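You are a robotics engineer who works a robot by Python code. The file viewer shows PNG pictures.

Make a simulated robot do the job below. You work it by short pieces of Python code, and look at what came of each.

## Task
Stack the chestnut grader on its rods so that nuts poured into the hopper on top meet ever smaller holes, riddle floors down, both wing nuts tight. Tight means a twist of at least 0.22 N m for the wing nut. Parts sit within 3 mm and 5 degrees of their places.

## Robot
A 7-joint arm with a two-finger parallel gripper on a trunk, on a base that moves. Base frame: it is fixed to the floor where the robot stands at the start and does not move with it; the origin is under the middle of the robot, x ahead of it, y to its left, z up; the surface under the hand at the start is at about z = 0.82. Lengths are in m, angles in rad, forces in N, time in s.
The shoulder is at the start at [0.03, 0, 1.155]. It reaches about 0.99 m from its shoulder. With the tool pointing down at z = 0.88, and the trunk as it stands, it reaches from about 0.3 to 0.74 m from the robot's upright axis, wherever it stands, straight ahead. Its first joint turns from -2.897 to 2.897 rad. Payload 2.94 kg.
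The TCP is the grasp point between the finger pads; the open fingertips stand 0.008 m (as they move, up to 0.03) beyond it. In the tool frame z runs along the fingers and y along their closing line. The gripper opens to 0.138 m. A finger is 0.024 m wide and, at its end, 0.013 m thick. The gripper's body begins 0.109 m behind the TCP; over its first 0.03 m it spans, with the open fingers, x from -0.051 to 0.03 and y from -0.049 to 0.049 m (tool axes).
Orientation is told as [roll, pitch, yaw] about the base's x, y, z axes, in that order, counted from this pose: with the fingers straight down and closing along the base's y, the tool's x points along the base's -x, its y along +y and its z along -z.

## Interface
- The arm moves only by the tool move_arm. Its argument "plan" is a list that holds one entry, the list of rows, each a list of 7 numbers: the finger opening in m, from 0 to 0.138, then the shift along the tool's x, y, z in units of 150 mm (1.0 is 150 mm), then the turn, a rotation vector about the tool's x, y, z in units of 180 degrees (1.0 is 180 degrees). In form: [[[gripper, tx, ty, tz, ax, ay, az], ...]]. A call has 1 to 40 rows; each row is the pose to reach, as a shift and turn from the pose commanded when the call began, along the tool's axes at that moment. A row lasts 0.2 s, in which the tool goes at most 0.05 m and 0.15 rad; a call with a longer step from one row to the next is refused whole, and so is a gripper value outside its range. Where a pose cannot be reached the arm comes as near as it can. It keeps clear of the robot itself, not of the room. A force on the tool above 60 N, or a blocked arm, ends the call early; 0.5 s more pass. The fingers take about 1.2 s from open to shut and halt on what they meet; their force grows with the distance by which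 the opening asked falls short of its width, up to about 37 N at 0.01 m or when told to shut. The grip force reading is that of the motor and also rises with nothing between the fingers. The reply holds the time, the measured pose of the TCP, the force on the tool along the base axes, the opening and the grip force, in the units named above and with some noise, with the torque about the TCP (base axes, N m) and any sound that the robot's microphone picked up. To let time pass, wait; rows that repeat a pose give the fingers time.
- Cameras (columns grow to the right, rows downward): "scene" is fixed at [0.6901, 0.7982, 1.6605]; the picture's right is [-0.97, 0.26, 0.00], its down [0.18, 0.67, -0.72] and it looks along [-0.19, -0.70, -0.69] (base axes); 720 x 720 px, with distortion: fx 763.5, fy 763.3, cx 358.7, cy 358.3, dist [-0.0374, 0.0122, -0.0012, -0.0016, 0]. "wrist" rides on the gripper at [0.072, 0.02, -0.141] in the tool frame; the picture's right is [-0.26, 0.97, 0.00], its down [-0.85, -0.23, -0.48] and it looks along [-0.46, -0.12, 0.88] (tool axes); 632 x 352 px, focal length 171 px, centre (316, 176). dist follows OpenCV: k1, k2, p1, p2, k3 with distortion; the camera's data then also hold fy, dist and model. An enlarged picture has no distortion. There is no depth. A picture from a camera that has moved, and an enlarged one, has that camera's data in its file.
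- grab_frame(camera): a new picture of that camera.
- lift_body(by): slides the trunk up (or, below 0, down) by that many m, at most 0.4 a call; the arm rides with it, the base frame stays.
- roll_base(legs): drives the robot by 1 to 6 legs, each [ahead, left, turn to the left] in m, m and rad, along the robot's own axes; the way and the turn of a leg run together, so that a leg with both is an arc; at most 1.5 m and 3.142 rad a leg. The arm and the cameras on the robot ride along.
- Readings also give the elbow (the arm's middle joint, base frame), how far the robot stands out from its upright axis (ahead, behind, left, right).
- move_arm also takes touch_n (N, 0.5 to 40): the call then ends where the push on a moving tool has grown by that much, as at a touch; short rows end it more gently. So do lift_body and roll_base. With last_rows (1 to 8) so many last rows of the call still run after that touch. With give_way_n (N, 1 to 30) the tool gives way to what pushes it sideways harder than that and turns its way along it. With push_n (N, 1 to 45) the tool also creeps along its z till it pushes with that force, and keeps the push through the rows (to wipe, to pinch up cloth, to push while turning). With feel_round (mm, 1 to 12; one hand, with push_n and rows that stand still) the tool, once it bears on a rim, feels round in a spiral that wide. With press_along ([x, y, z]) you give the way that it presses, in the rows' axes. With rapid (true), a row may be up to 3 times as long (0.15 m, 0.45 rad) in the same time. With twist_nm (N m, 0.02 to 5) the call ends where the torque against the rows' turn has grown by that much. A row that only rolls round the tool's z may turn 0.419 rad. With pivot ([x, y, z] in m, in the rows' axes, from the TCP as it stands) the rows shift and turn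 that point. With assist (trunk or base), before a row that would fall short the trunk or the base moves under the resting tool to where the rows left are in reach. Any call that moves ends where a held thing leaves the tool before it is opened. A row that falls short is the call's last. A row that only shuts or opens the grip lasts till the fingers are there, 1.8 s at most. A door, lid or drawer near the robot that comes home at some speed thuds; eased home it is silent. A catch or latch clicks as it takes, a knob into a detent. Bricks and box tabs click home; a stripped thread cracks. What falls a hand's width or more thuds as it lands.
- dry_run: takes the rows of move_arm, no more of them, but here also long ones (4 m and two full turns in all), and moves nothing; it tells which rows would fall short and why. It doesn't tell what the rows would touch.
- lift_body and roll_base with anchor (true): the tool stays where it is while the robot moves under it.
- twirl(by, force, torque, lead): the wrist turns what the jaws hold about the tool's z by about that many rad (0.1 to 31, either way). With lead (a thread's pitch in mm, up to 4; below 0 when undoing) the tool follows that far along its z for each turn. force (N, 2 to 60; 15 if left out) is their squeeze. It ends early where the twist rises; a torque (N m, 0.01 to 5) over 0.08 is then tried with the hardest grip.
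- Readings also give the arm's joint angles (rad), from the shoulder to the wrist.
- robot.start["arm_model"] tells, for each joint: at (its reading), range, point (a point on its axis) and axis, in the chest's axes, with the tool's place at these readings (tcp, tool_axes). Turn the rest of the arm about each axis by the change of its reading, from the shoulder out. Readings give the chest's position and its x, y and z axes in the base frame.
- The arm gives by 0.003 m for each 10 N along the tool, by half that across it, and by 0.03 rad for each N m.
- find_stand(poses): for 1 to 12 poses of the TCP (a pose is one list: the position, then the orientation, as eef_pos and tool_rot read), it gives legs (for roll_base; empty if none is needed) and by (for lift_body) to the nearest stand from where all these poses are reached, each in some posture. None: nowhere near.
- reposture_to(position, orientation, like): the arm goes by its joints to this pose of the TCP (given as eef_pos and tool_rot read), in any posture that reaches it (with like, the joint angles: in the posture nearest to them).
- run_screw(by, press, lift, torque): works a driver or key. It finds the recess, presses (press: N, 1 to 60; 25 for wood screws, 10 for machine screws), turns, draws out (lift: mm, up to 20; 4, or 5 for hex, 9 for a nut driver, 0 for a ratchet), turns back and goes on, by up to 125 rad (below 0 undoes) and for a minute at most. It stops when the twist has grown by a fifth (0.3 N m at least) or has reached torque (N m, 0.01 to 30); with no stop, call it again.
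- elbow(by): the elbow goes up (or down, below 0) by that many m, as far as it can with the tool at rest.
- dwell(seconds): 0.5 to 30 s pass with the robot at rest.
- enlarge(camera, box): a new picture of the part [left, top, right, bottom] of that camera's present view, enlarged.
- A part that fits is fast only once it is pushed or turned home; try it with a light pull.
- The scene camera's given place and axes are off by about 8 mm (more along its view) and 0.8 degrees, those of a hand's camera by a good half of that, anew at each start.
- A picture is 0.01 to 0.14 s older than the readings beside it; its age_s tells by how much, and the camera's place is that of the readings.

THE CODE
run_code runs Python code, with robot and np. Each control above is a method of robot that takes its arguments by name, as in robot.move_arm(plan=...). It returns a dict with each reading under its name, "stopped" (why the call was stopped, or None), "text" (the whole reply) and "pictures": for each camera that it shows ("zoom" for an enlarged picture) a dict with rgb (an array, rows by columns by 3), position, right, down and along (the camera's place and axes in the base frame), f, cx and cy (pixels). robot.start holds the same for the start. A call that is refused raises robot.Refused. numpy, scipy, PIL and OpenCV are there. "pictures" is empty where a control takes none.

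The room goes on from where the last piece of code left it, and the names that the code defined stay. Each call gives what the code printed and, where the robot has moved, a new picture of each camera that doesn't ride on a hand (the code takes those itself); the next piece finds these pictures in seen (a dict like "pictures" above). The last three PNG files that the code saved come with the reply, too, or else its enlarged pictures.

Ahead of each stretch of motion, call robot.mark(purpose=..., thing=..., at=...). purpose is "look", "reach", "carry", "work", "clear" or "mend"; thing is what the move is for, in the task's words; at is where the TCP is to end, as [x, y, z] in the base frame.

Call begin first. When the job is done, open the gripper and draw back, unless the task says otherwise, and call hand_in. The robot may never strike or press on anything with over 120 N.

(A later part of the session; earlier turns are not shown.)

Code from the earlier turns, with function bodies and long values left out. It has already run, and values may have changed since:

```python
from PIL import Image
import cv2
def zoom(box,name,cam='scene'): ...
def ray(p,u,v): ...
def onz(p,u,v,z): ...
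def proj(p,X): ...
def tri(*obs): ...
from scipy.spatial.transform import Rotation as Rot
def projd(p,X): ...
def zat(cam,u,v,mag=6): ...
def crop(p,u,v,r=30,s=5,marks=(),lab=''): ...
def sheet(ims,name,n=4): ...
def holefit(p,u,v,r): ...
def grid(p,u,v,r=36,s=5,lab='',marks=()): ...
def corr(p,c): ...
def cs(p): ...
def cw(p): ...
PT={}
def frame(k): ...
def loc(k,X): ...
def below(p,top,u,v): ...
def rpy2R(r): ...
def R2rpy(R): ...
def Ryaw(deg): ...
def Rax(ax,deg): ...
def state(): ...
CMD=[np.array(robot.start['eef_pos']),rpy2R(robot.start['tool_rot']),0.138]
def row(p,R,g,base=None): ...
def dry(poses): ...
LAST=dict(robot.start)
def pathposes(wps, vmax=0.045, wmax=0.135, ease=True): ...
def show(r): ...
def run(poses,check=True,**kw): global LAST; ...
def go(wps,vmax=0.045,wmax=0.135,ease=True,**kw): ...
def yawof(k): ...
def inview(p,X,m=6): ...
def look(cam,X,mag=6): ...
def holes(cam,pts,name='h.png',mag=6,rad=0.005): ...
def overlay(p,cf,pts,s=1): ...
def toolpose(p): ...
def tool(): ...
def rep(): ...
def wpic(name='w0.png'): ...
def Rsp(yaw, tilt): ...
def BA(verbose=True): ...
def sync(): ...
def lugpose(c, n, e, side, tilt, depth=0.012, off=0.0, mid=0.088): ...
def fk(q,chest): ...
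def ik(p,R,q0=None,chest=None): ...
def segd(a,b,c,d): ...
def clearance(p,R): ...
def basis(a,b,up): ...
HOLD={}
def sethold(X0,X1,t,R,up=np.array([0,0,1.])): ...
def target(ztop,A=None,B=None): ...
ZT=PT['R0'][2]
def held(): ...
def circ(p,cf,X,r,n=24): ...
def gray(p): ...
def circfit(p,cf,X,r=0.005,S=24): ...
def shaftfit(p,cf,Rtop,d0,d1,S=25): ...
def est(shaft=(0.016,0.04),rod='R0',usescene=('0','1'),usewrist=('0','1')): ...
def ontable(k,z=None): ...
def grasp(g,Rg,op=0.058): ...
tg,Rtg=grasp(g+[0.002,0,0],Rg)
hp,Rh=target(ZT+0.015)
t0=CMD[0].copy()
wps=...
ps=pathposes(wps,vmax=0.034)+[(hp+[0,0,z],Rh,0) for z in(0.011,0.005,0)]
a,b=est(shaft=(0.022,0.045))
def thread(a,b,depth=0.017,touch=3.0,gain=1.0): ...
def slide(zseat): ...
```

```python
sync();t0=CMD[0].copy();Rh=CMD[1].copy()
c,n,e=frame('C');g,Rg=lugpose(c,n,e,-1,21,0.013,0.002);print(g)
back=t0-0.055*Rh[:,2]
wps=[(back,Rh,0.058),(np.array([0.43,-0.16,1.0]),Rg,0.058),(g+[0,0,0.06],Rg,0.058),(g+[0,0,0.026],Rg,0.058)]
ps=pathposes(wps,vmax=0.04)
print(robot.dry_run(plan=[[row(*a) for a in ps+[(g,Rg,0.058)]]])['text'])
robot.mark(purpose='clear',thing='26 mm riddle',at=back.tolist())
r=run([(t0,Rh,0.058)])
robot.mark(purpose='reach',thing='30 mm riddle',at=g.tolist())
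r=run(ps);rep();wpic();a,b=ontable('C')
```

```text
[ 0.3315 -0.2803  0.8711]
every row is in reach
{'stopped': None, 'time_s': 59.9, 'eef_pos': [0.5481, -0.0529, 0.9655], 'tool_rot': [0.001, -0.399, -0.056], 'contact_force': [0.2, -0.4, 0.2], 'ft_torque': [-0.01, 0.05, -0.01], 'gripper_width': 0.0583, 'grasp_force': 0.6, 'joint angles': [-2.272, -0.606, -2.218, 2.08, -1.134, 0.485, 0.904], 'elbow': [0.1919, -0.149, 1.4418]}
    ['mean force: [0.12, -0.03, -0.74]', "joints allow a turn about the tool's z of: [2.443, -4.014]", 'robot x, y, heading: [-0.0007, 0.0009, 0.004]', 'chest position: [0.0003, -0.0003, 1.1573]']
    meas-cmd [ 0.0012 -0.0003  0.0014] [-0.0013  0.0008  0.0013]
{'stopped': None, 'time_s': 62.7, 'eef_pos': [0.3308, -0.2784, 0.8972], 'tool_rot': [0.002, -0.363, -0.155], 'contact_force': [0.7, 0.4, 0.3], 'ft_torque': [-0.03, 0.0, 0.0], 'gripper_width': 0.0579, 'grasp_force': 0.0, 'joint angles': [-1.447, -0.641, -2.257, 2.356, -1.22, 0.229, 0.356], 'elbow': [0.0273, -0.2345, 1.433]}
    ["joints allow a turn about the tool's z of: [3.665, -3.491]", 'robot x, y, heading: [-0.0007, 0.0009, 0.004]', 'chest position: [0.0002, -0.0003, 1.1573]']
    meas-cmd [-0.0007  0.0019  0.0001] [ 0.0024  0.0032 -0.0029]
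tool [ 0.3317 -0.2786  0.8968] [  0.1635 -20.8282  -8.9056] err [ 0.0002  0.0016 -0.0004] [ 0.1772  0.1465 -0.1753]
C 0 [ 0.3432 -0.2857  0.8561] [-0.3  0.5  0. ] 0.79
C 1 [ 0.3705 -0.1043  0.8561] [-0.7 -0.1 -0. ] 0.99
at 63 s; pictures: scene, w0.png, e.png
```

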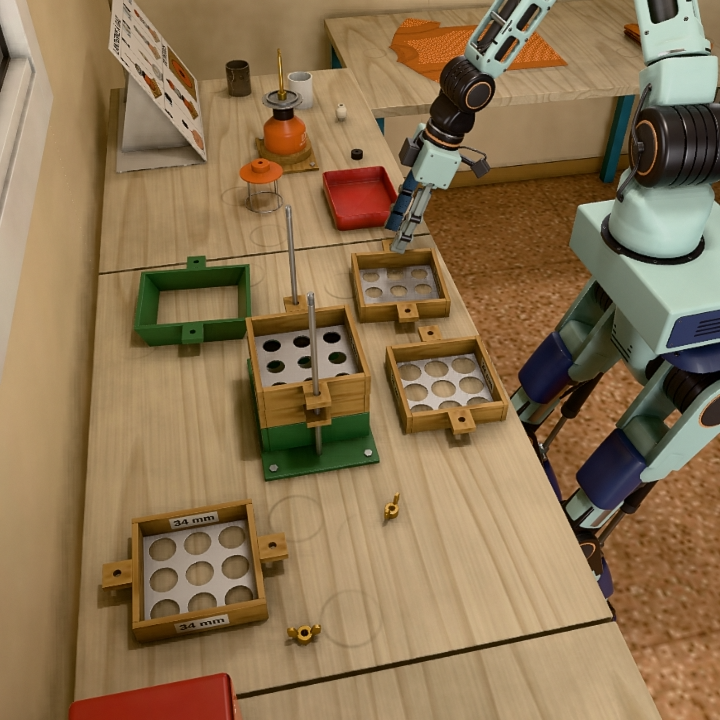

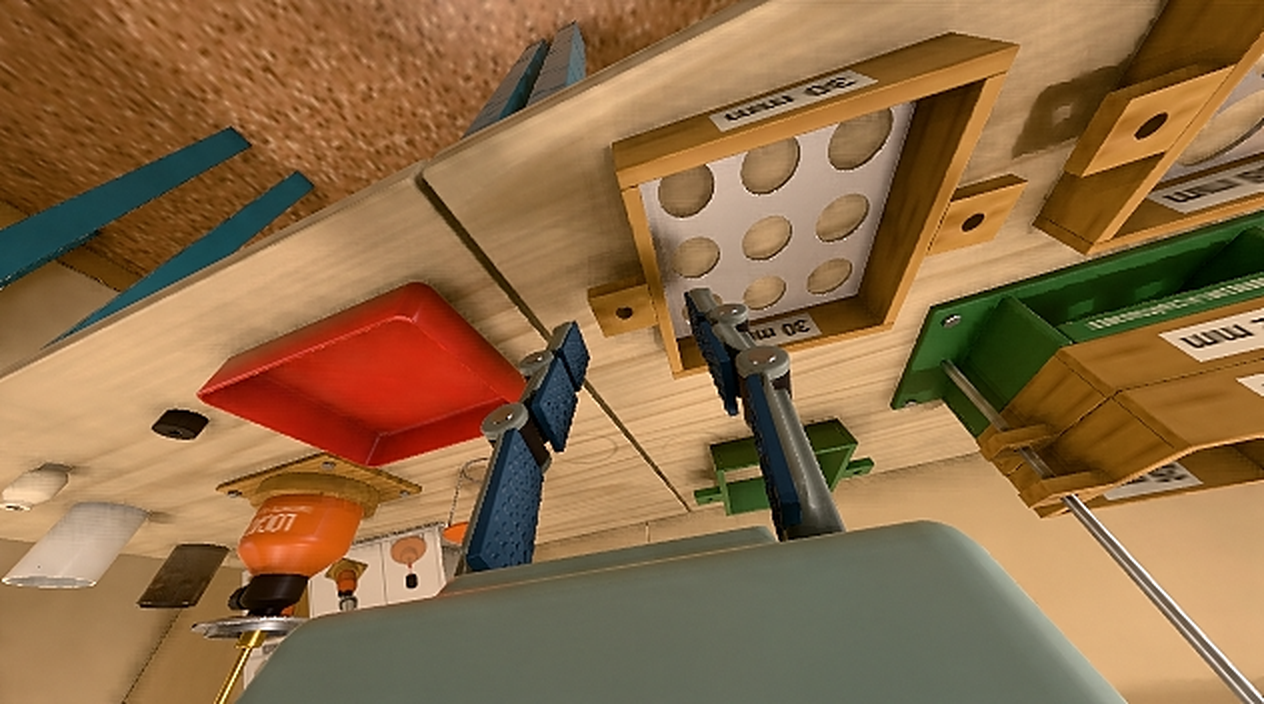

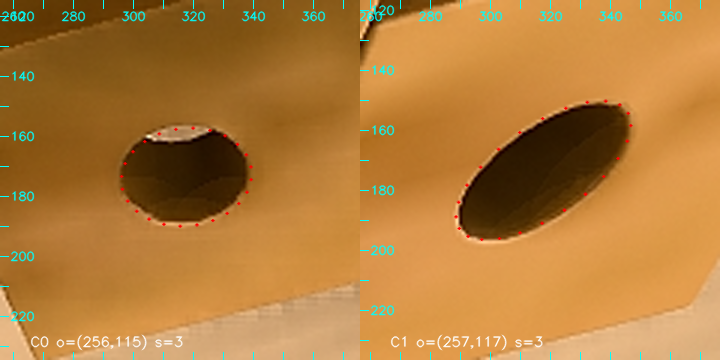

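```python
def holdfrom(k,tg,Rtg,near=0):
    a,b=ontable(k);ab=[Rtg.T@(a-tg),Rtg.T@(b-tg)];print('in hand',ab)
    up=Rtg.T@np.array([0,0,1.]);A,B=ab[near],ab[1-near]
    d=B-A;d=d/np.linalg.norm(d)*0.184;B=A+d-0.0015*up
    HOLD.update(up=up,**({'a':A,'b':B} if near==0 else {'a':B,'b':A}))
tg,Rtg=grasp(g,Rg)
assert 0.039<LAST['gripper_width']<0.044
holdfrom('C',tg,Rtg)
hp,Rh=target(ZT+0.015);print(hp,np.degrees(R2rpy(Rh)))
sync();t0=CMD[0].copy()
robot.mark(purpose='carry',thing='30 mm riddle',at=[float(hp[0]),float(hp[1]),1.0])
wps=[(t0+[0.001,0.001,0.06],CMD[1].copy(),0),(np.array([0.385,-0.18,1.11]),Rh,0),(np.array([0.44,-0.085,1.177]),Rh,0),(np.array([hp[0]-0.02,hp[1],1.178]),Rh,0),(hp+[0,0,0.018],Rh,0)]
ps=pathposes(wps,vmax=0.034)+[(hp+[0,0,z],Rh,0) for z in(0.011,0.005,0)]
r=run(ps);rep();a,b=est(shaft=(0.022,0.045))
```

```text
{'stopped': None, 'time_s': 64.6, 'eef_pos': [0.332, -0.2797, 0.8707], 'tool_rot': [0.005, -0.372, -0.153], 'contact_force': [0.3, 0.6, 0.1], 'ft_torque': [0.04, -0.17, 0.08], 'gripper_width': 0.0417, 'grasp_force': 35.4, 'joint angles': [-1.524, -0.688, -2.361, 2.351, -1.531, 0.18, 0.637], 'elbow': [0.0433, -0.2473, 1.4167]}
    ["joints allow a turn about the tool's z of: [2.793, -3.84]", 'robot x, y, heading: [-0.0007, 0.0009, 0.004]', 'chest position: [-0.0003, -0.0014, 1.1569]']
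    meas-cmd [ 0.0005  0.0006 -0.0004] [ 0.0038 -0.0061  0.0002]
tool [ 0.3313 -0.2807  0.8715] [  0.1592 -21.2709  -8.9165] err [-0.0002 -0.0004  0.0004] [ 0.1053 -0.2905 -0.1871]
C 0 [ 0.3422 -0.2866  0.8561] [-1.3 -0.4  0. ] 0.99
C 1 [ 0.3702 -0.1049  0.8561] [-1.  -0.7 -0. ] 0.99
in hand [array([-0.0053, -0.0041,  0.0185]), array([-0.0048,  0.1796,  0.0189])]
[ 0.5492 -0.0531  1.1449] [  0.6604 -21.2689  -3.4263]
{'stopped': None, 'time_s': 69.0, 'eef_pos': [0.5495, -0.0516, 1.1433], 'tool_rot': [0.004, -0.365, -0.054], 'contact_force': [0.4, -0.2, -1.4], 'ft_torque': [-0.18, 0.02, -0.02], 'gripper_width': 0.0417, 'grasp_force': 35.8, 'joint angles': [-2.004, -0.375, -1.88, 1.829, -0.515, 0.869, 0.363], 'elbow': [0.1174, -0.1148, 1.4913]}
    ["joints allow a turn about the tool's z of: [2.967, -3.84]", 'robot x, y, heading: [-0.0007, 0.0009, 0.004]', 'chest position: [-0.0004, -0.0002, 1.1575]']
    meas-cmd [ 0.0003  0.0015 -0.0016] [-0.0067  0.0066  0.0031]
tool [ 0.5491 -0.0515  1.1442] [  0.1851 -21.0564  -3.1468] err [-0.0001  0.0016 -0.0007] [-0.4303  0.2376  0.1079]
rod seen off by [ 0.  0. -0.] 0.76
holes [ 0.5601 -0.056   1.1286] [0.5699 0.1277 1.1285] cost 4.6 
 hole-rod mm [-0.491   1.758  14.1342] [-0.6782  1.5895 13.9886]
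at 69 s; pictures: scene, e.png
```

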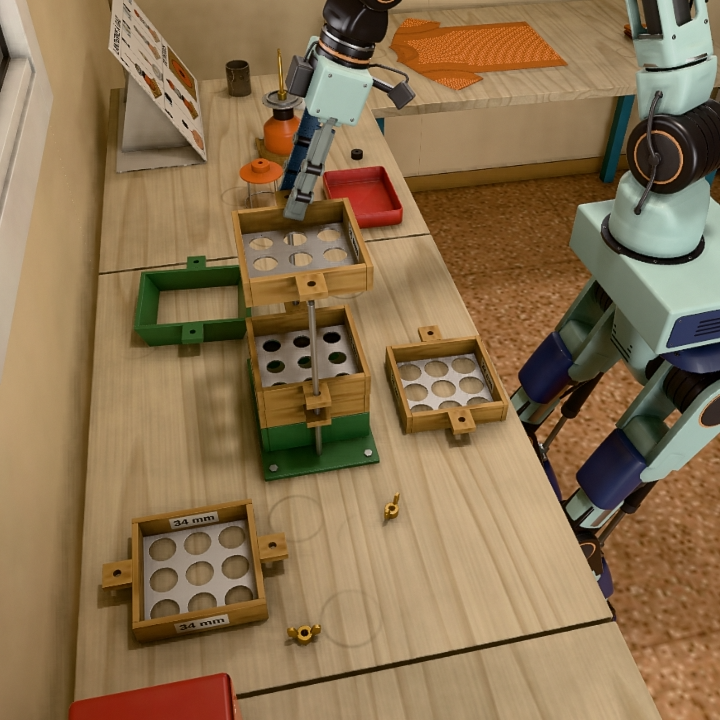

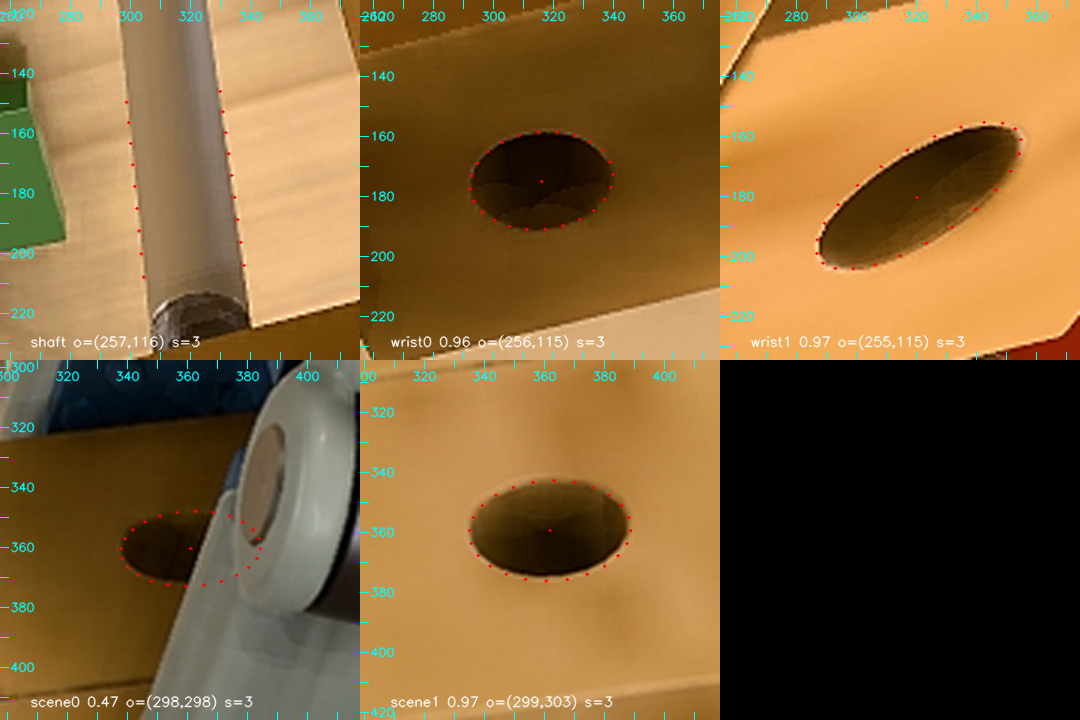

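```python
r=thread(a,b)
if not r['stopped']:
    zoom([220,160,400,340],'zc.png')
    r=slide(0.9858)
zoom([220,240,400,420],'zd.png');
```

```text
trim [ 0.4 -1.7 -0.1] [ 0.0298 -0.2164 -0.0553]
{'stopped': None, 'time_s': 71.2, 'eef_pos': [0.5491, -0.0528, 1.1128], 'tool_rot': [0.007, -0.366, -0.056], 'contact_force': [0.8, 0.4, -2.2], 'ft_torque': [-0.21, 0.05, -0.02], 'gripper_width': 0.0417, 'grasp_force': 36.1, 'joint angles': [-2.042, -0.41, -1.932, 1.881, -0.572, 0.798, 0.407], 'elbow': [0.1293, -0.1241, 1.4839]}
    ["joints allow a turn about the tool's z of: [2.793, -3.84]", 'robot x, y, heading: [-0.0007, 0.0009, 0.004]', 'chest position: [-0.0003, -0.0002, 1.1575]']
    meas-cmd [-0.0005  0.0004 -0.0003] [0.0031 0.0051 0.0012]
tool [ 0.551  -0.0542  1.1125] [  0.3879 -20.9932  -3.2995] err [ 0.0014 -0.001  -0.0005] [ 0.1629  0.2687 -0.0242]
(array([ 0.562 , -0.0587,  1.0969]), array([0.572 , 0.125 , 1.0974]))
{'stopped': None, 'time_s': 73.5, 'eef_pos': [0.549, -0.0514, 1.0096], 'tool_rot': [0.01, -0.373, -0.057], 'contact_force': [1.0, -1.8, -1.1], 'ft_torque': [-0.17, 0.0, -0.16], 'gripper_width': 0.0417, 'grasp_force': 36.4, 'joint angles': [-2.234, -0.522, -2.169, 2.019, -0.827, 0.562, 0.63], 'elbow': [0.1761, -0.1339, 1.4604]}
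    ["joints allow a turn about the tool's z of: [2.618, -3.84]", 'robot x, y, heading: [-0.0007, 0.0009, 0.004]', 'chest position: [-0.0003, -0.0006, 1.1575]']
    meas-cmd [-0.0012  0.0022  0.0004] [ 0.0026 -0.0068  0.0018]
{'stopped': "stopped in row 3: the force on the tool changed by as much as was asked; the commanded pose now lies on the row's line, as far along as the tool got", 'time_s': 74.6, 'eef_pos': [0.5489, -0.0526, 1.0061], 'tool_rot': [0.011, -0.372, -0.058], 'contact_force': [-0.2, -0.3, -1.9], 'ft_torque': [-0.21, 0.03, -0.01], 'gripper_width': 0.0417, 'grasp_force': 36.0, 'joint angles': [-2.241, -0.527, -2.178, 2.021, -0.838, 0.555, 0.641], 'elbow': [0.1746, -0.1381, 1.4599]}
    ["joints allow a turn about the tool's z of: [2.618, -3.84]", 'robot x, y, heading: [-0.0007, 0.0009, 0.004]', 'chest position: [-0.0003, -0.0003, 1.1575]', "stopped in row 3: the force on the tool changed by as much as was asked; the commanded pose now lies on the row's line, as far along as the tool got"]
    meas-cmd [0. 0. 0.] [0. 0. 0.]
tool [ 0.5493 -0.0513  1.0058] [  0.6752 -21.345   -3.3851] err [ 0.0004  0.0013 -0.0003] [ 0.04   -0.0334 -0.0456]
(array([ 0.5604, -0.0557,  0.9902]), array([0.5703, 0.128 , 0.9915]))
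at 75 s; pictures: scene, zc.png, zd.png
```

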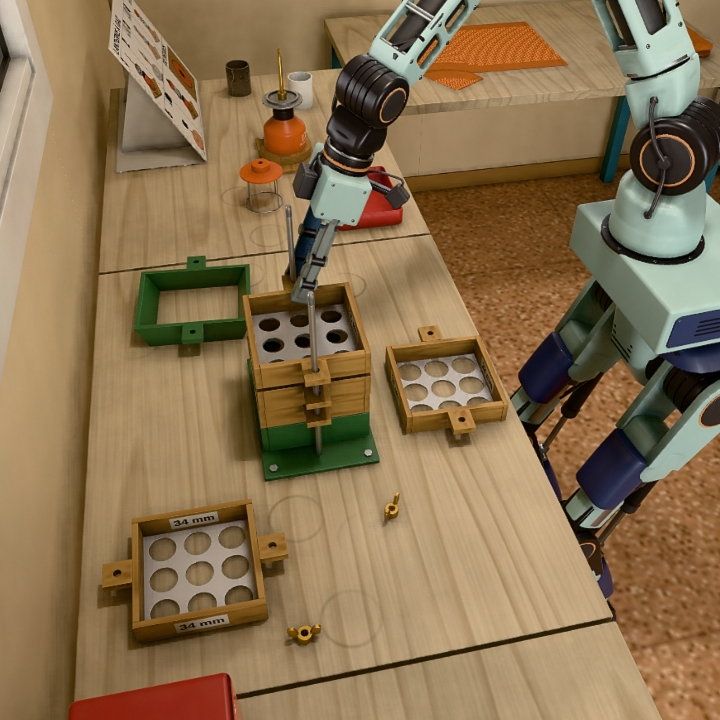

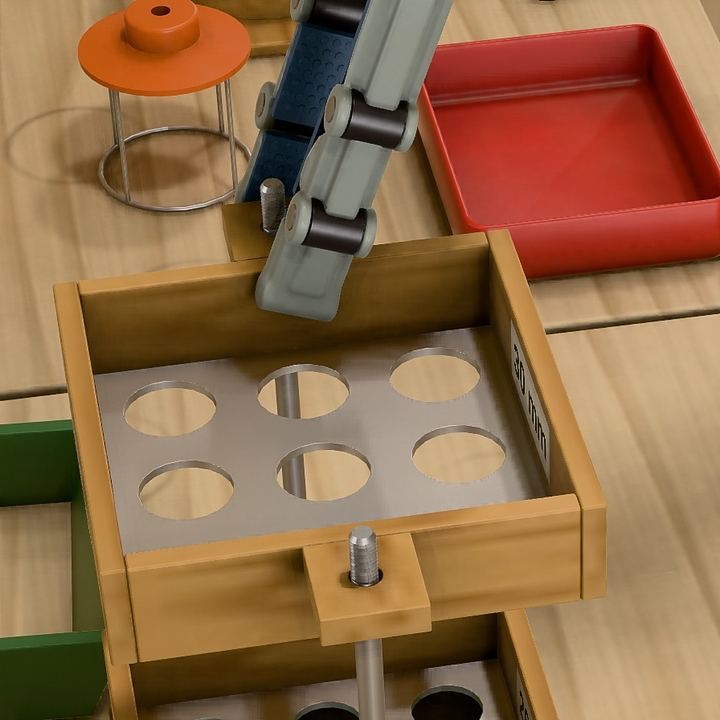

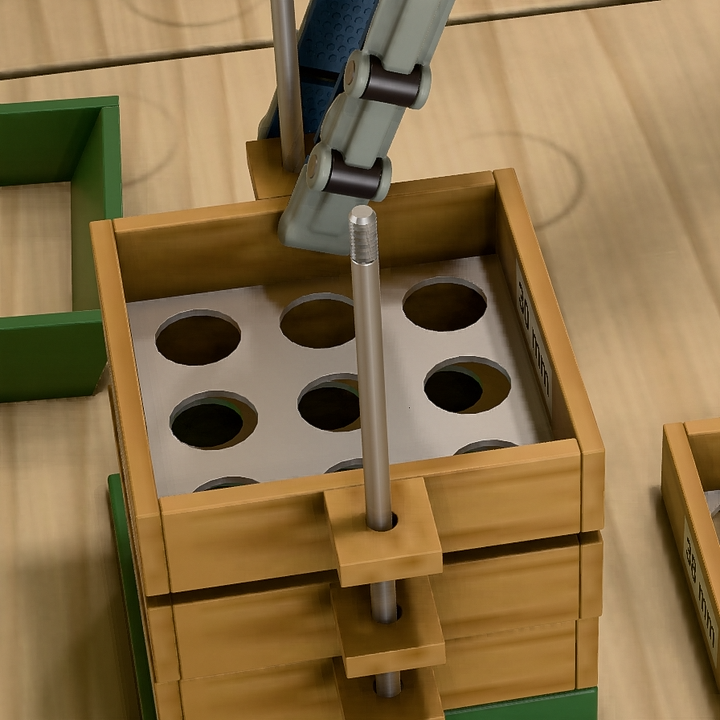

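```python
sync();t0=CMD[0].copy();Rh=CMD[1].copy()
r=run([(t0+[0,-0.001,-z],Rh,0) for z in (0.002,0.004,0.006,0.008,0.0095)],touch_n=4.0)
rep();print(held());zoom([220,240,400,420],'zd.png');
```

```text
{'stopped': "stopped in row 4: the force on the tool changed by as much as was asked; the commanded pose now lies on the row's line, as far along as the tool got", 'time_s': 76.0, 'eef_pos': [0.5493, -0.0525, 1.0011], 'tool_rot': [0.011, -0.372, -0.058], 'contact_force': [-0.3, 0.3, 0.2], 'ft_torque': [-0.15, 0.13, 0.02], 'gripper_width': 0.0417, 'grasp_force': 36.3, 'joint angles': [-2.248, -0.534, -2.19, 2.025, -0.852, 0.546, 0.649], 'elbow': [0.1787, -0.138, 1.458]}
    ["joints allow a turn about the tool's z of: [2.618, -3.84]", 'robot x, y, heading: [-0.0007, 0.0009, 0.004]', 'chest position: [-0.0005, -0.0002, 1.1575]', "stopped in row 4: the force on the tool changed by as much as was asked; the commanded pose now lies on the row's line, as far along as the tool got"]
    meas-cmd [0. 0. 0.] [0. 0. 0.]
tool [ 0.549  -0.0526  1.0015] [  0.7422 -21.4248  -3.4266] err [-0.0003 -0.0001  0.0004] [ 0.0975 -0.1167 -0.0627]
(array([ 0.5601, -0.0571,  0.986 ]), array([0.5701, 0.1267, 0.9875]))
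at 76 s; pictures: scene, zd.png
```

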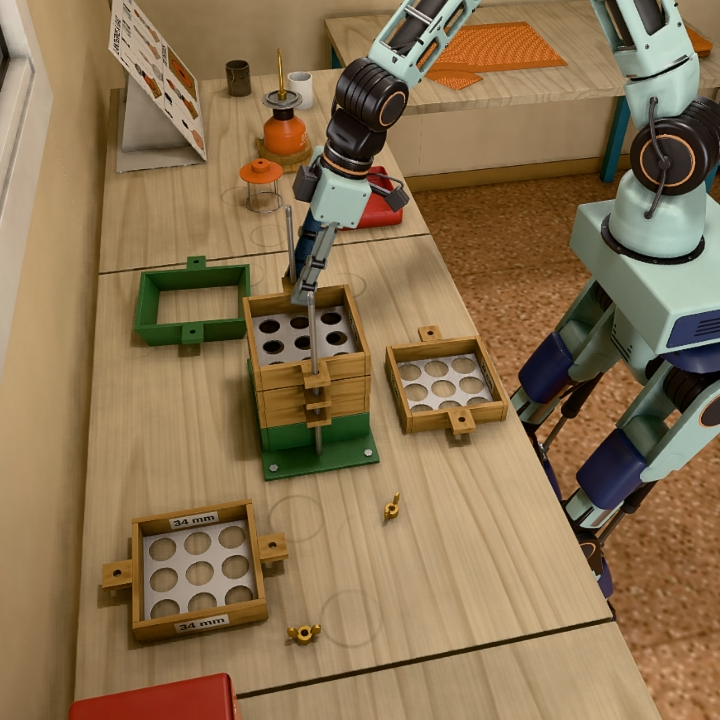

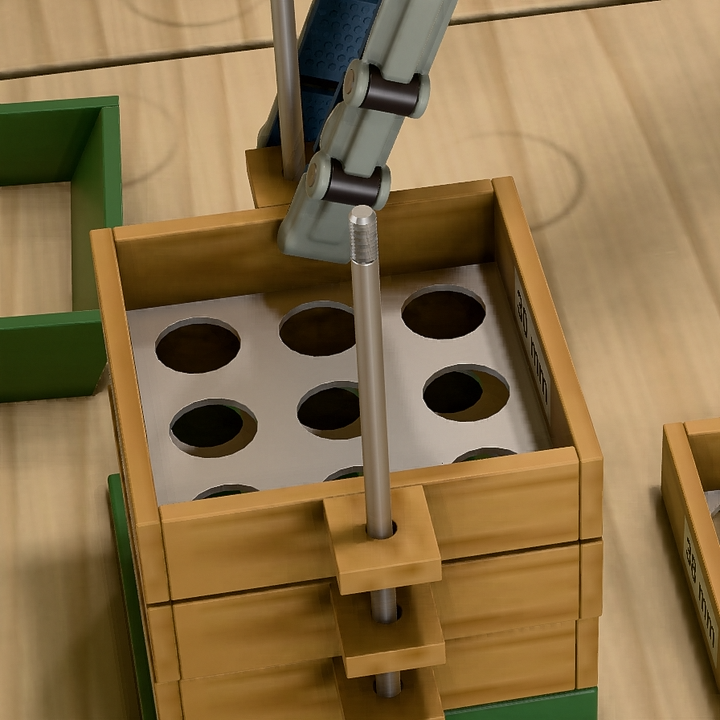

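```python
sync();t0=CMD[0].copy();Rh=CMD[1].copy()
back=t0-0.055*Rh[:,2]
robot.mark(purpose='clear',thing='30 mm riddle',at=back.tolist())
r=run([(t0,Rh,0.058)])
# B: name the near lug 0, so that it becomes the -y lug on the rods
PT['K0'],PT['K1']=PT['B1'].copy(),PT['B0'].copy()
c,n,e=frame('K');print(c,n,e,yawof('K'))
g,Rg=lugpose(c,n,e,-1,0,0.014,0.0);print(g,np.degrees(R2rpy(Rg)))
def dryw(wps,**k):
    ps=pathposes(wps,**k);t=robot.dry_run(plan=[[row(*a) for a in ps]])['text'];print(len(ps),t);return ps
for mid in ([0.46,0.08,1.07],[0.43,0.08,1.16],[0.38,0.06,1.12]):
    ps=dryw([(back,Rh,0.058),(np.array(mid),Rsp(-30,10),0.058),(np.array([0.52,0.25,1.04]),Rsp(-70,0),0.058),(g+[0,0,0.06],Rg,0.058),(g,Rg,0.058)])
```

```text
{'stopped': None, 'time_s': 76.6, 'eef_pos': [0.5495, -0.0525, 1.0009], 'tool_rot': [0.011, -0.372, -0.058], 'contact_force': [0.3, 0.0, 0.3], 'ft_torque': [0.01, 0.02, 0.01], 'gripper_width': 0.0582, 'grasp_force': 0.4, 'joint angles': [-2.251, -0.534, -2.192, 2.025, -0.853, 0.546, 0.653], 'elbow': [0.1798, -0.1413, 1.4591]}
    ['mean force: [-0.19, 0.06, -0.07]', "joints allow a turn about the tool's z of: [2.618, -3.84]", 'robot x, y, heading: [-0.0007, 0.0009, 0.004]', 'chest position: [-0.0005, -0.0003, 1.1575]']
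    meas-cmd [ 0.0005  0.0001 -0.0006] [-0.0017  0.002   0.0011]
[0.7536 0.2682 0.8561] [-0.0494 -0.9988  0.    ] [ 0.9988 -0.0494  0.    ] -92.83035128188578
[0.6657 0.2725 0.8721] [  0.       0.     -92.8304]
18 would fall short: row 12, 13, 14, 15, 16, 17, 18 (row 12: joint 1 at its end (1 is at the shoulder); short by 0.019 m and 0.07 rad; another posture of the arm reaches the last pose; with assist the robot looks for a place from which the rows are in reach)
19 every row is in reach
19 every row is in reach
at 77 s; pictures: scene
```

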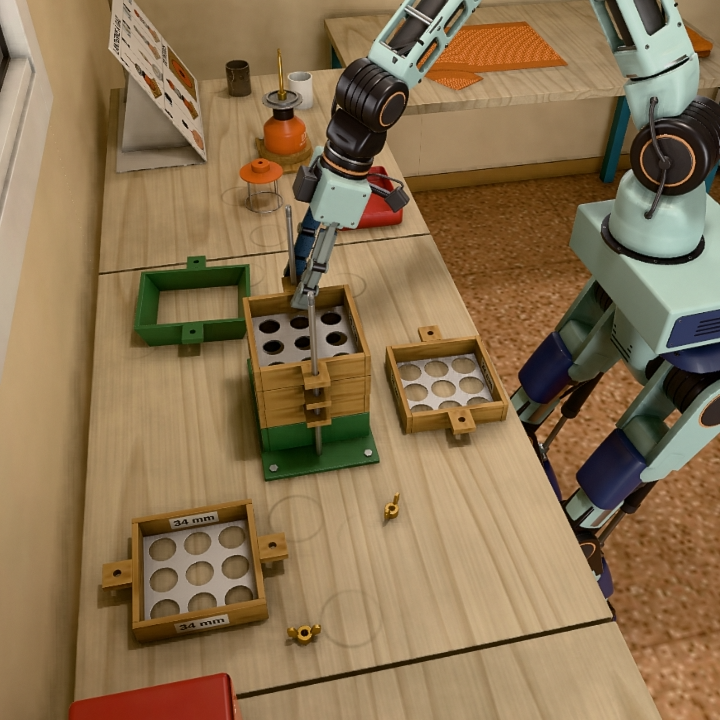

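```python
robot.mark(purpose='reach',thing='34 mm riddle',at=g.tolist())
r=go([(back,Rh,0.058),(np.array([0.43,0.08,1.16]),Rsp(-30,10),0.058),(np.array([0.52,0.25,1.04]),Rsp(-70,0),0.058),(g+[0,0,0.075],Rg,0.058),(g+[0,0,0.05],Rg,0.058)])
rep();wpic();a,b=ontable('K');clearance(g,Rg)
Pn,_,_=fk(LAST['joint angles'],np.array(LAST['chest position']));print(Pn[3:6],[segd(Pn[4],Pn[5],PT[k],PT[k]-[0,0,.2]) for k in('R0','R1')])
```

```text
{'stopped': None, 'time_s': 80.8, 'eef_pos': [0.6646, 0.2709, 0.9188], 'tool_rot': [-0.003, -0.002, -1.618], 'contact_force': [0.1, 0.3, 0.2], 'ft_torque': [0.05, 0.04, -0.01], 'gripper_width': 0.0584, 'grasp_force': 0.0, 'joint angles': [-0.66, 1.3, -0.867, 0.681, 0.843, 1.389, 1.768], 'elbow': [0.3255, 0.1979, 1.2348]}
    ["joints allow a turn about the tool's z of: [1.222, -5.061]", 'robot x, y, heading: [-0.0007, 0.0009, 0.004]', 'chest position: [-0.0005, -0.0002, 1.1579]']
    meas-cmd [-0.0011 -0.0016 -0.0033] [-0.0019  0.0031  0.0022]
tool [0.6633 0.2733 0.919 ] [ -0.2125  -0.2184 -92.7562] err [-0.0024  0.0008 -0.0032] [-0.2078  0.2229  0.0737]
K 0 [0.661  0.2732 0.8561] [-0.7  0.5  0. ] 0.93
K 1 [0.8447 0.2641 0.8561] [-0.8  0.5  0. ] 0.97
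[-0.54  1.28 -0.42  0.68  0.43  1.24  1.88] 0.0 forearm/wrist/camera axis distances {'R0': array([0.305, 0.347, 0.434]), 'R1': array([0.136, 0.175, 0.259])}
[array([0.3242, 0.1956, 1.2328]), array([0.4334, 0.2379, 1.2344]), array([0.6646, 0.2728, 1.1906])] [np.float64(0.3279174159178335), np.float64(0.16238705503397)]
at 81 s; pictures: scene, w0.png, e.png
```

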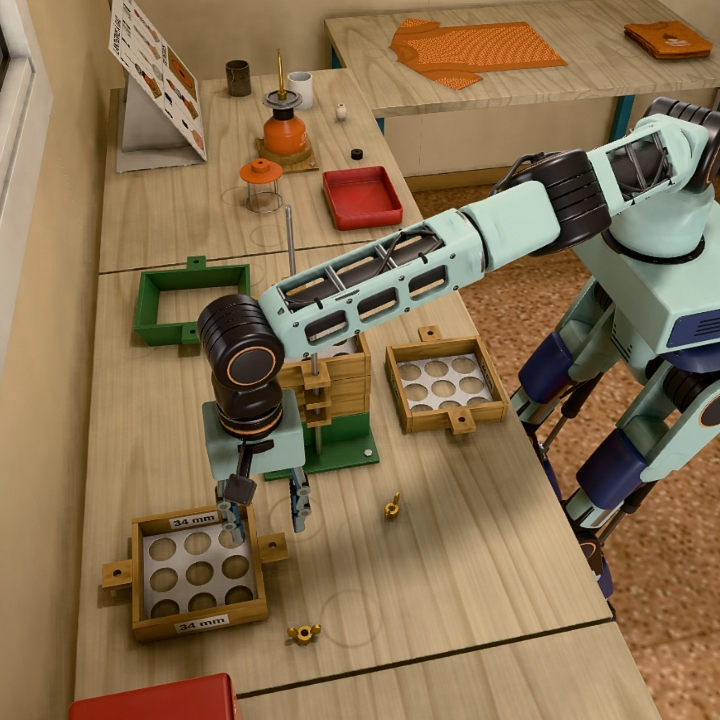

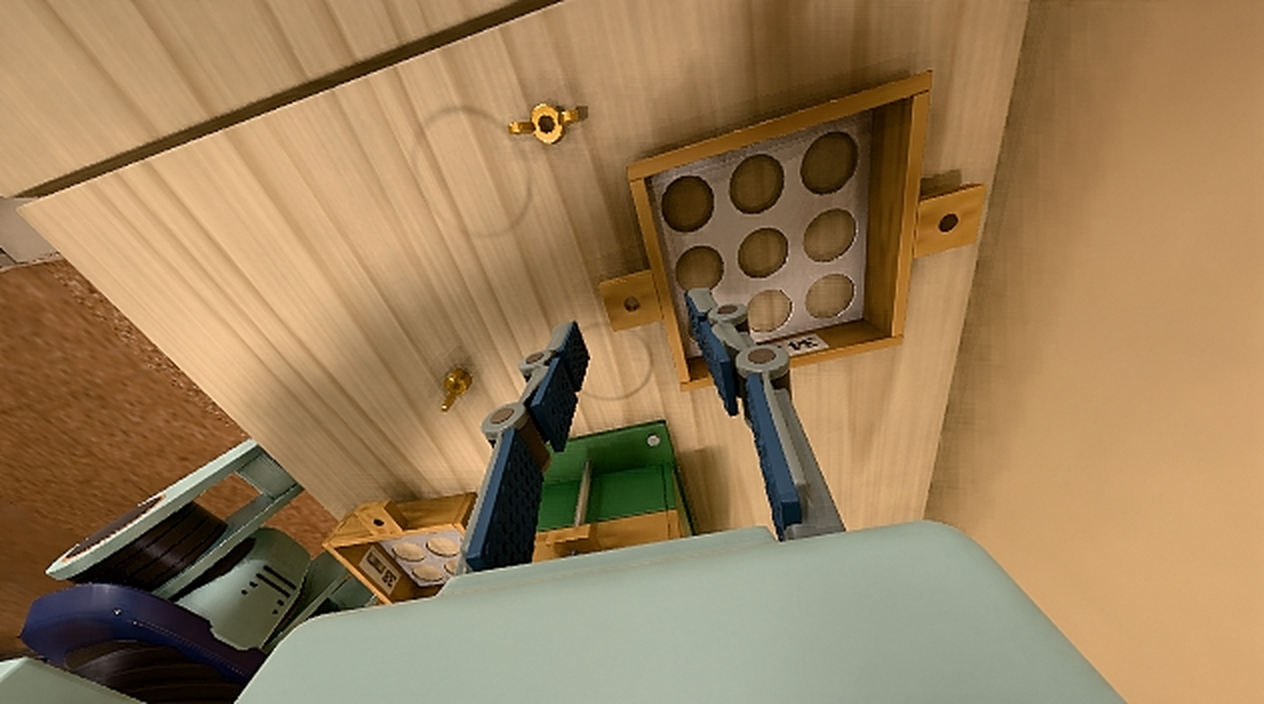

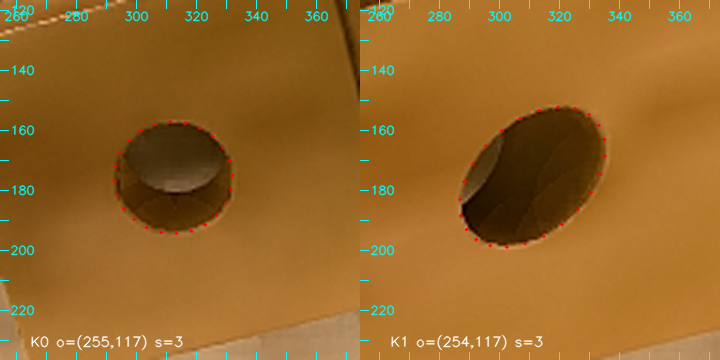

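```python
NW={}
for k in('n1','n2'):
    p,u,v=look('wrist',PT[k],6);NW[k]=p;print(k,u,v)
sheet([cv2.resize(NW[k]['rgb'],None,fx=1.5,fy=1.5,interpolation=cv2.INTER_CUBIC) for k in NW],'n.png',1)
tg,Rtg=grasp(g+[-0.0007,0.0005,0],Rg)
holdfrom('K',tg,Rtg)
p,u,v=look('wrist',tg+Rtg@[0,0,0.01],4);Image.fromarray(p['rgb']).save('f.png')
```

```text
n1 317.4191488928302 176.76640957584414
n2 316.99585990643334 177.20014486264824
{'stopped': None, 'time_s': 83.1, 'eef_pos': [0.6656, 0.2709, 0.8732], 'tool_rot': [-0.001, -0.002, -1.618], 'contact_force': [-0.5, 0.7, -0.9], 'ft_torque': [-0.07, -0.02, -0.04], 'gripper_width': 0.042, 'grasp_force': 36.1, 'joint angles': [-0.648, 1.365, -0.84, 0.67, 0.848, 1.325, 1.77], 'elbow': [0.3296, 0.1937, 1.2083]}
    ["joints allow a turn about the tool's z of: [1.222, -5.061]", 'robot x, y, heading: [-0.0007, 0.0009, 0.004]', 'chest position: [-0.0005, -0.0002, 1.1579]']
    meas-cmd [ 0.0006 -0.0021  0.0011] [-0.0019  0.0011  0.0022]
tool [0.6662 0.2727 0.8725] [ -0.2393  -0.2109 -92.7416] err [ 0.0011 -0.0002  0.0003] [-0.199   0.2493  0.0883]
K 0 [0.662  0.2735 0.8561] [0.3 0.8 0. ] 0.59
K 1 [0.8442 0.2645 0.8561] [-1.3  0.8  0. ] 0.95
in hand [array([ 0.0006, -0.0042,  0.0164]), array([0.0003, 0.1783, 0.0156])]
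at 83 s; pictures: scene, n.png, e.png, f.png
```

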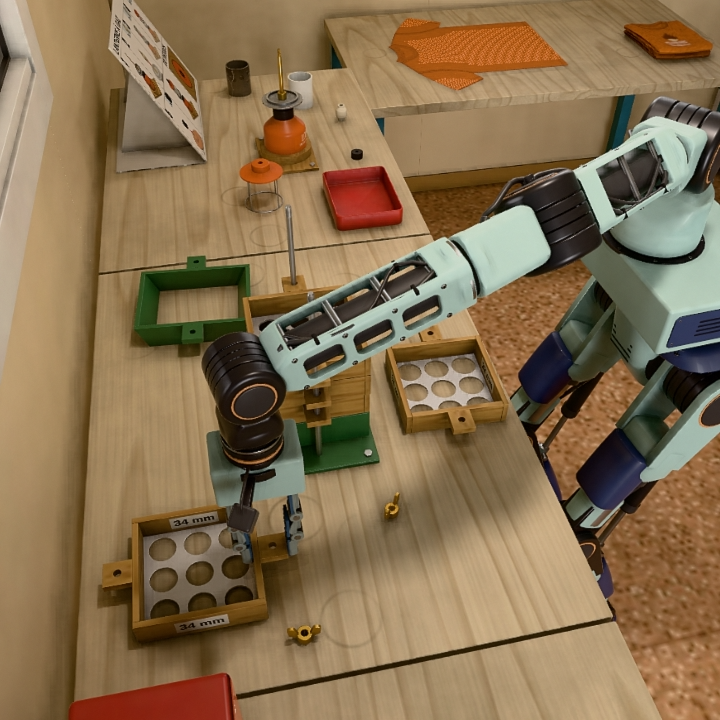

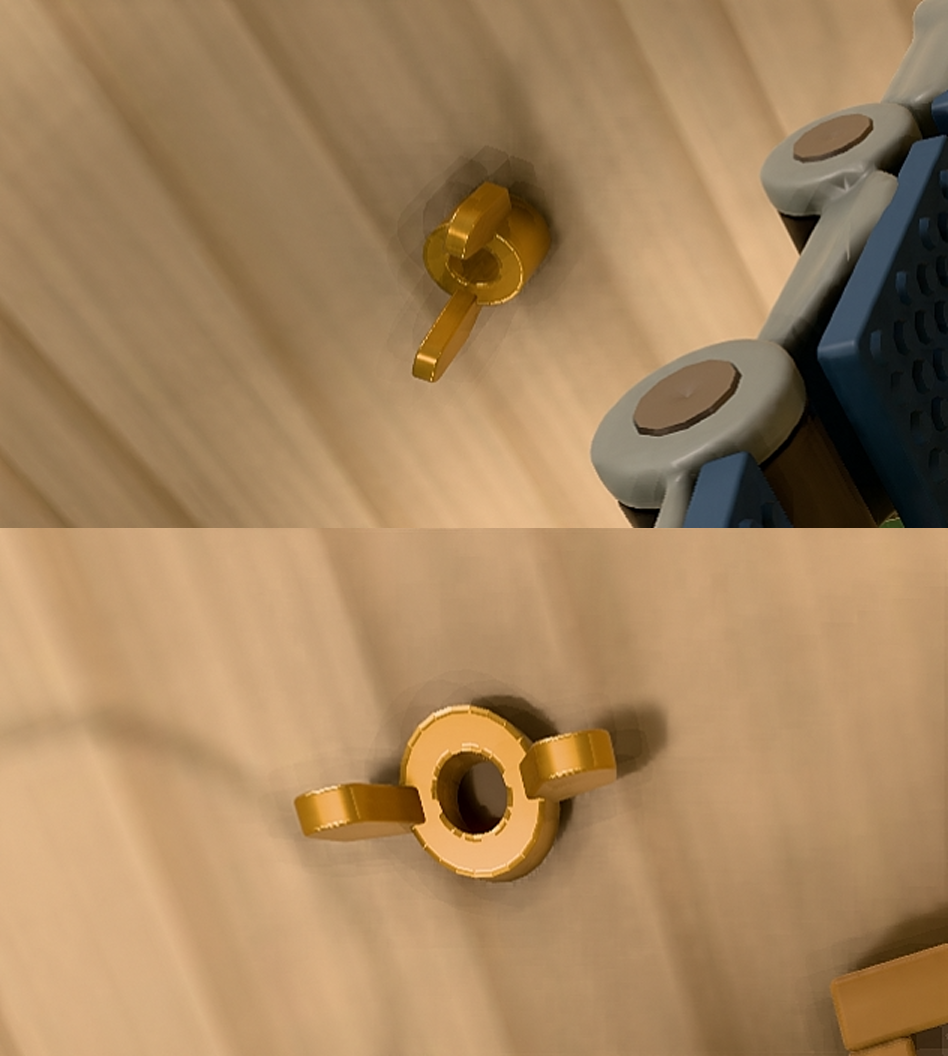

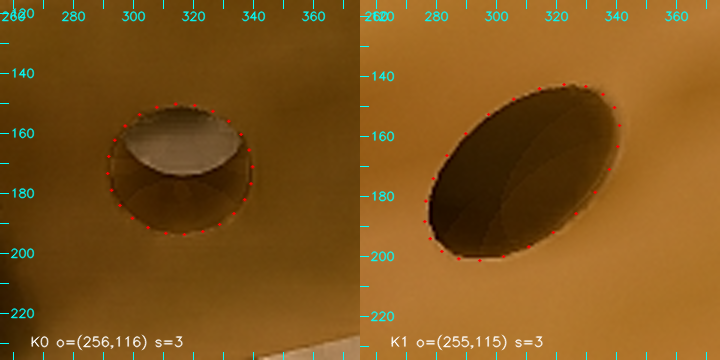

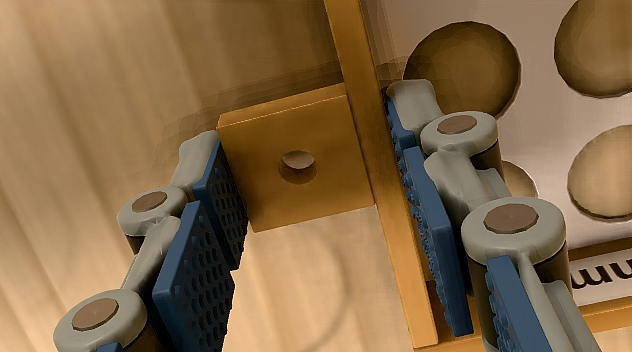

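```python
hp,Rh=target(ZT+0.015);print(hp,np.degrees(R2rpy(Rh)))
sync();t0=CMD[0].copy()
robot.mark(purpose='carry',thing='34 mm riddle',at=[float(hp[0]),float(hp[1]),1.038])
wps=[(t0+[-0.002,0,0.055],CMD[1].copy(),0),(np.array([0.615,0.255,1.07]),Ryaw(-72),0),(np.array([0.57,0.19,1.182]),Ryaw(-42),0),(np.array([hp[0],-0.02,1.182]),Rh,0),(hp+[0,0,0.018],Rh,0)]
ps=pathposes(wps,vmax=0.034,wmax=0.12)+[(hp+[0,0,z],Rh,0) for z in(0.011,0.005,0)]
r=run(ps);rep();wpic();a,b=est(shaft=(0.035,0.06),usescene=('1',))
zoom([220,140,400,320],'zd.png');
```

```text
[ 0.5614 -0.0537  1.1459] [ 0.2277 -0.2118 -2.982 ]
{'stopped': None, 'time_s': 88.4, 'eef_pos': [0.5603, -0.0554, 1.1455], 'tool_rot': [0.005, -0.012, -0.052], 'contact_force': [0.0, -0.5, -1.7], 'ft_torque': [-0.19, 0.01, -0.01], 'gripper_width': 0.042, 'grasp_force': 36.6, 'joint angles': [-0.456, 0.56, -0.864, 1.386, 0.433, 1.375, -0.356], 'elbow': [0.2289, 0.0715, 1.4495]}
    ["joints allow a turn about the tool's z of: [3.665, -2.967]", 'robot x, y, heading: [-0.0007, 0.0009, 0.004]', 'chest position: [-0.0001, 0.0011, 1.1555]']
    meas-cmd [-0.0011 -0.0017 -0.0004] [ 0.0006 -0.0083  0.0001]
tool [ 0.5614 -0.0556  1.1446] [ 0.2201 -0.6951 -3.0584] err [-0.0001 -0.0019 -0.0013] [-0.0331 -0.4822 -0.0764]
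rod seen off by [ 0.0002  0.0006 -0.    ] 0.58
holes [ 0.5613 -0.0603  1.1269] [0.5705 0.1234 1.1284] cost 5.2 
 hole-rod mm [ 0.6161 -2.517  12.3916] [-0.0891 -2.6702 13.9161]
at 88 s; pictures: scene, w0.png, e.png, zd.png
```

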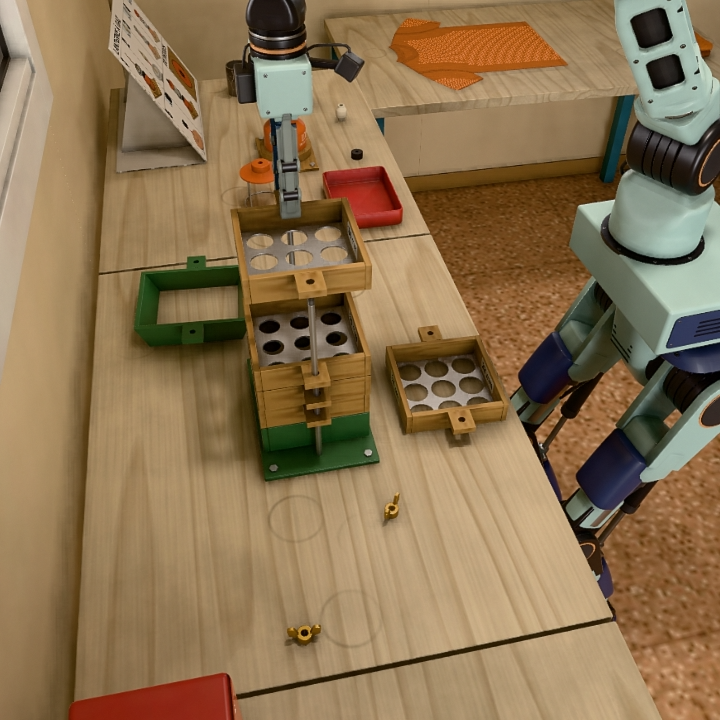

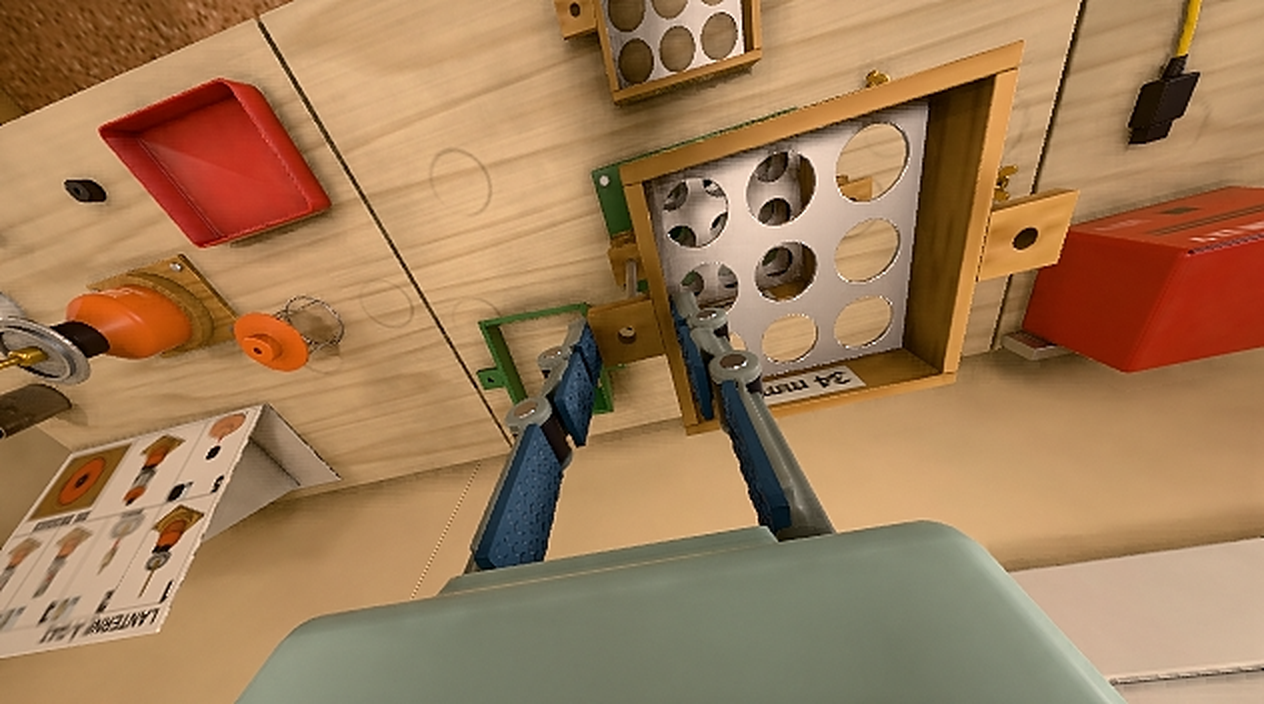

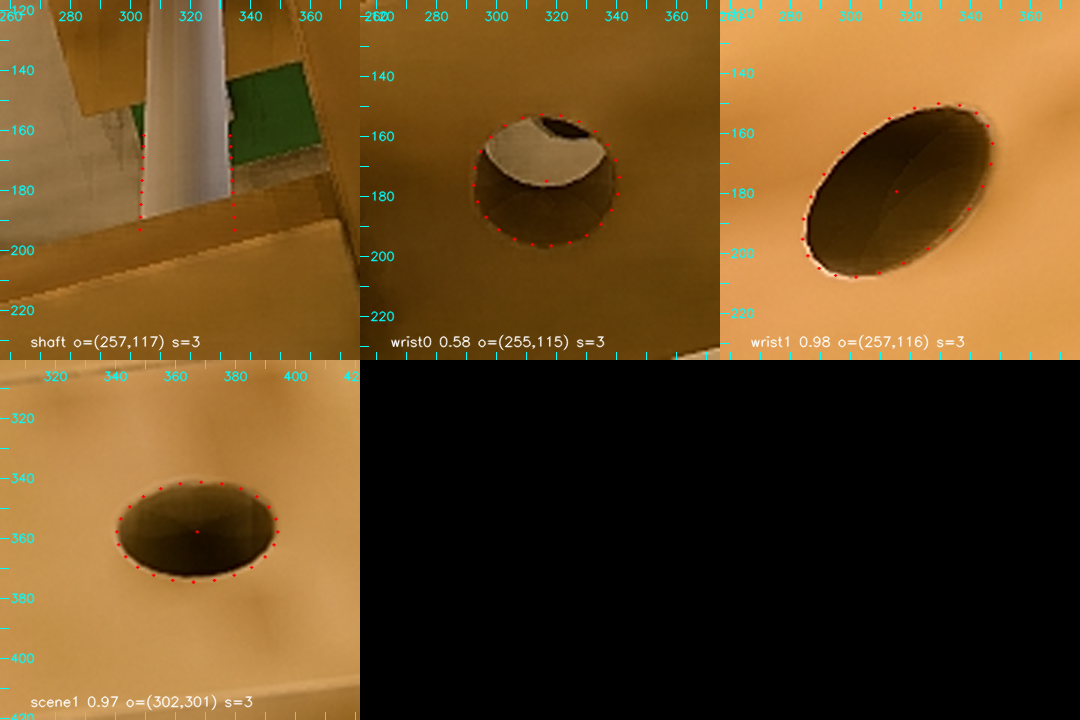

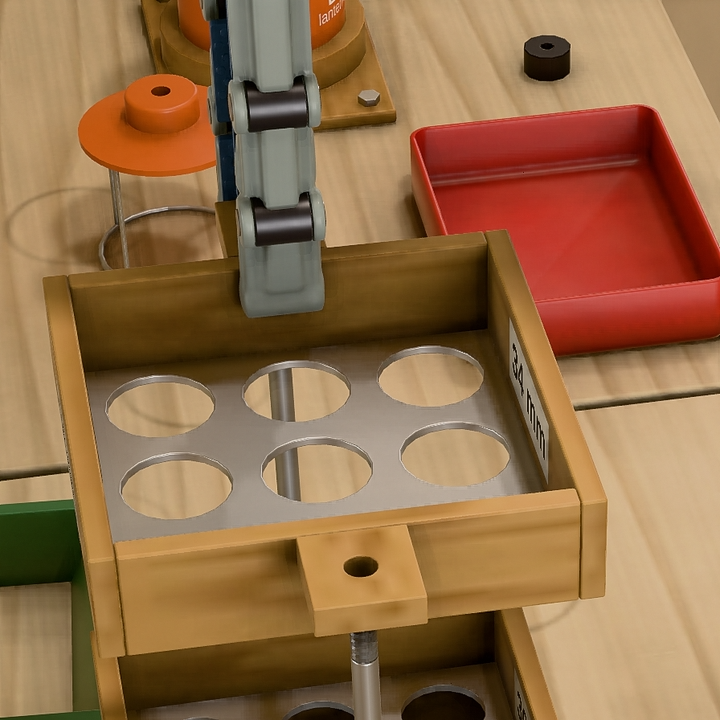

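```python
pz=zoom([220,140,400,320],'zd.png')
def bycorners(pz,uv,z0,z1):
    Cn=[onz(cs(pz),*uv[0],z0),onz(cs(pz),*uv[1],z0),onz(cs(pz),*uv[2],z1),onz(cs(pz),*uv[3],z1)]
    m0=(Cn[0]+Cn[1])/2;m1=(Cn[2]+Cn[3])/2;e=(m1-m0)/np.linalg.norm(m1-m0);c=(m0+m1)/2
    print('by corners',(c-0.092*e-PT['R0'])*1000,(c+0.092*e-PT['R1'])*1000,np.linalg.norm(Cn[0]-Cn[1]),np.linalg.norm(m1-m0))
bycorners(pz,[(43,276),(508,229),(87,558),(607,500)],1.128,1.1284)
print(held())
```

```text
by corners [-0.7363 -2.3435 13.4587] [-0.449  -2.5308 13.943 ] 0.149195210967694 0.14801959241073148
(array([ 0.5607, -0.0596,  1.1282]), array([0.5709, 0.1241, 1.1282]))
at 88 s; pictures: zd.png
```

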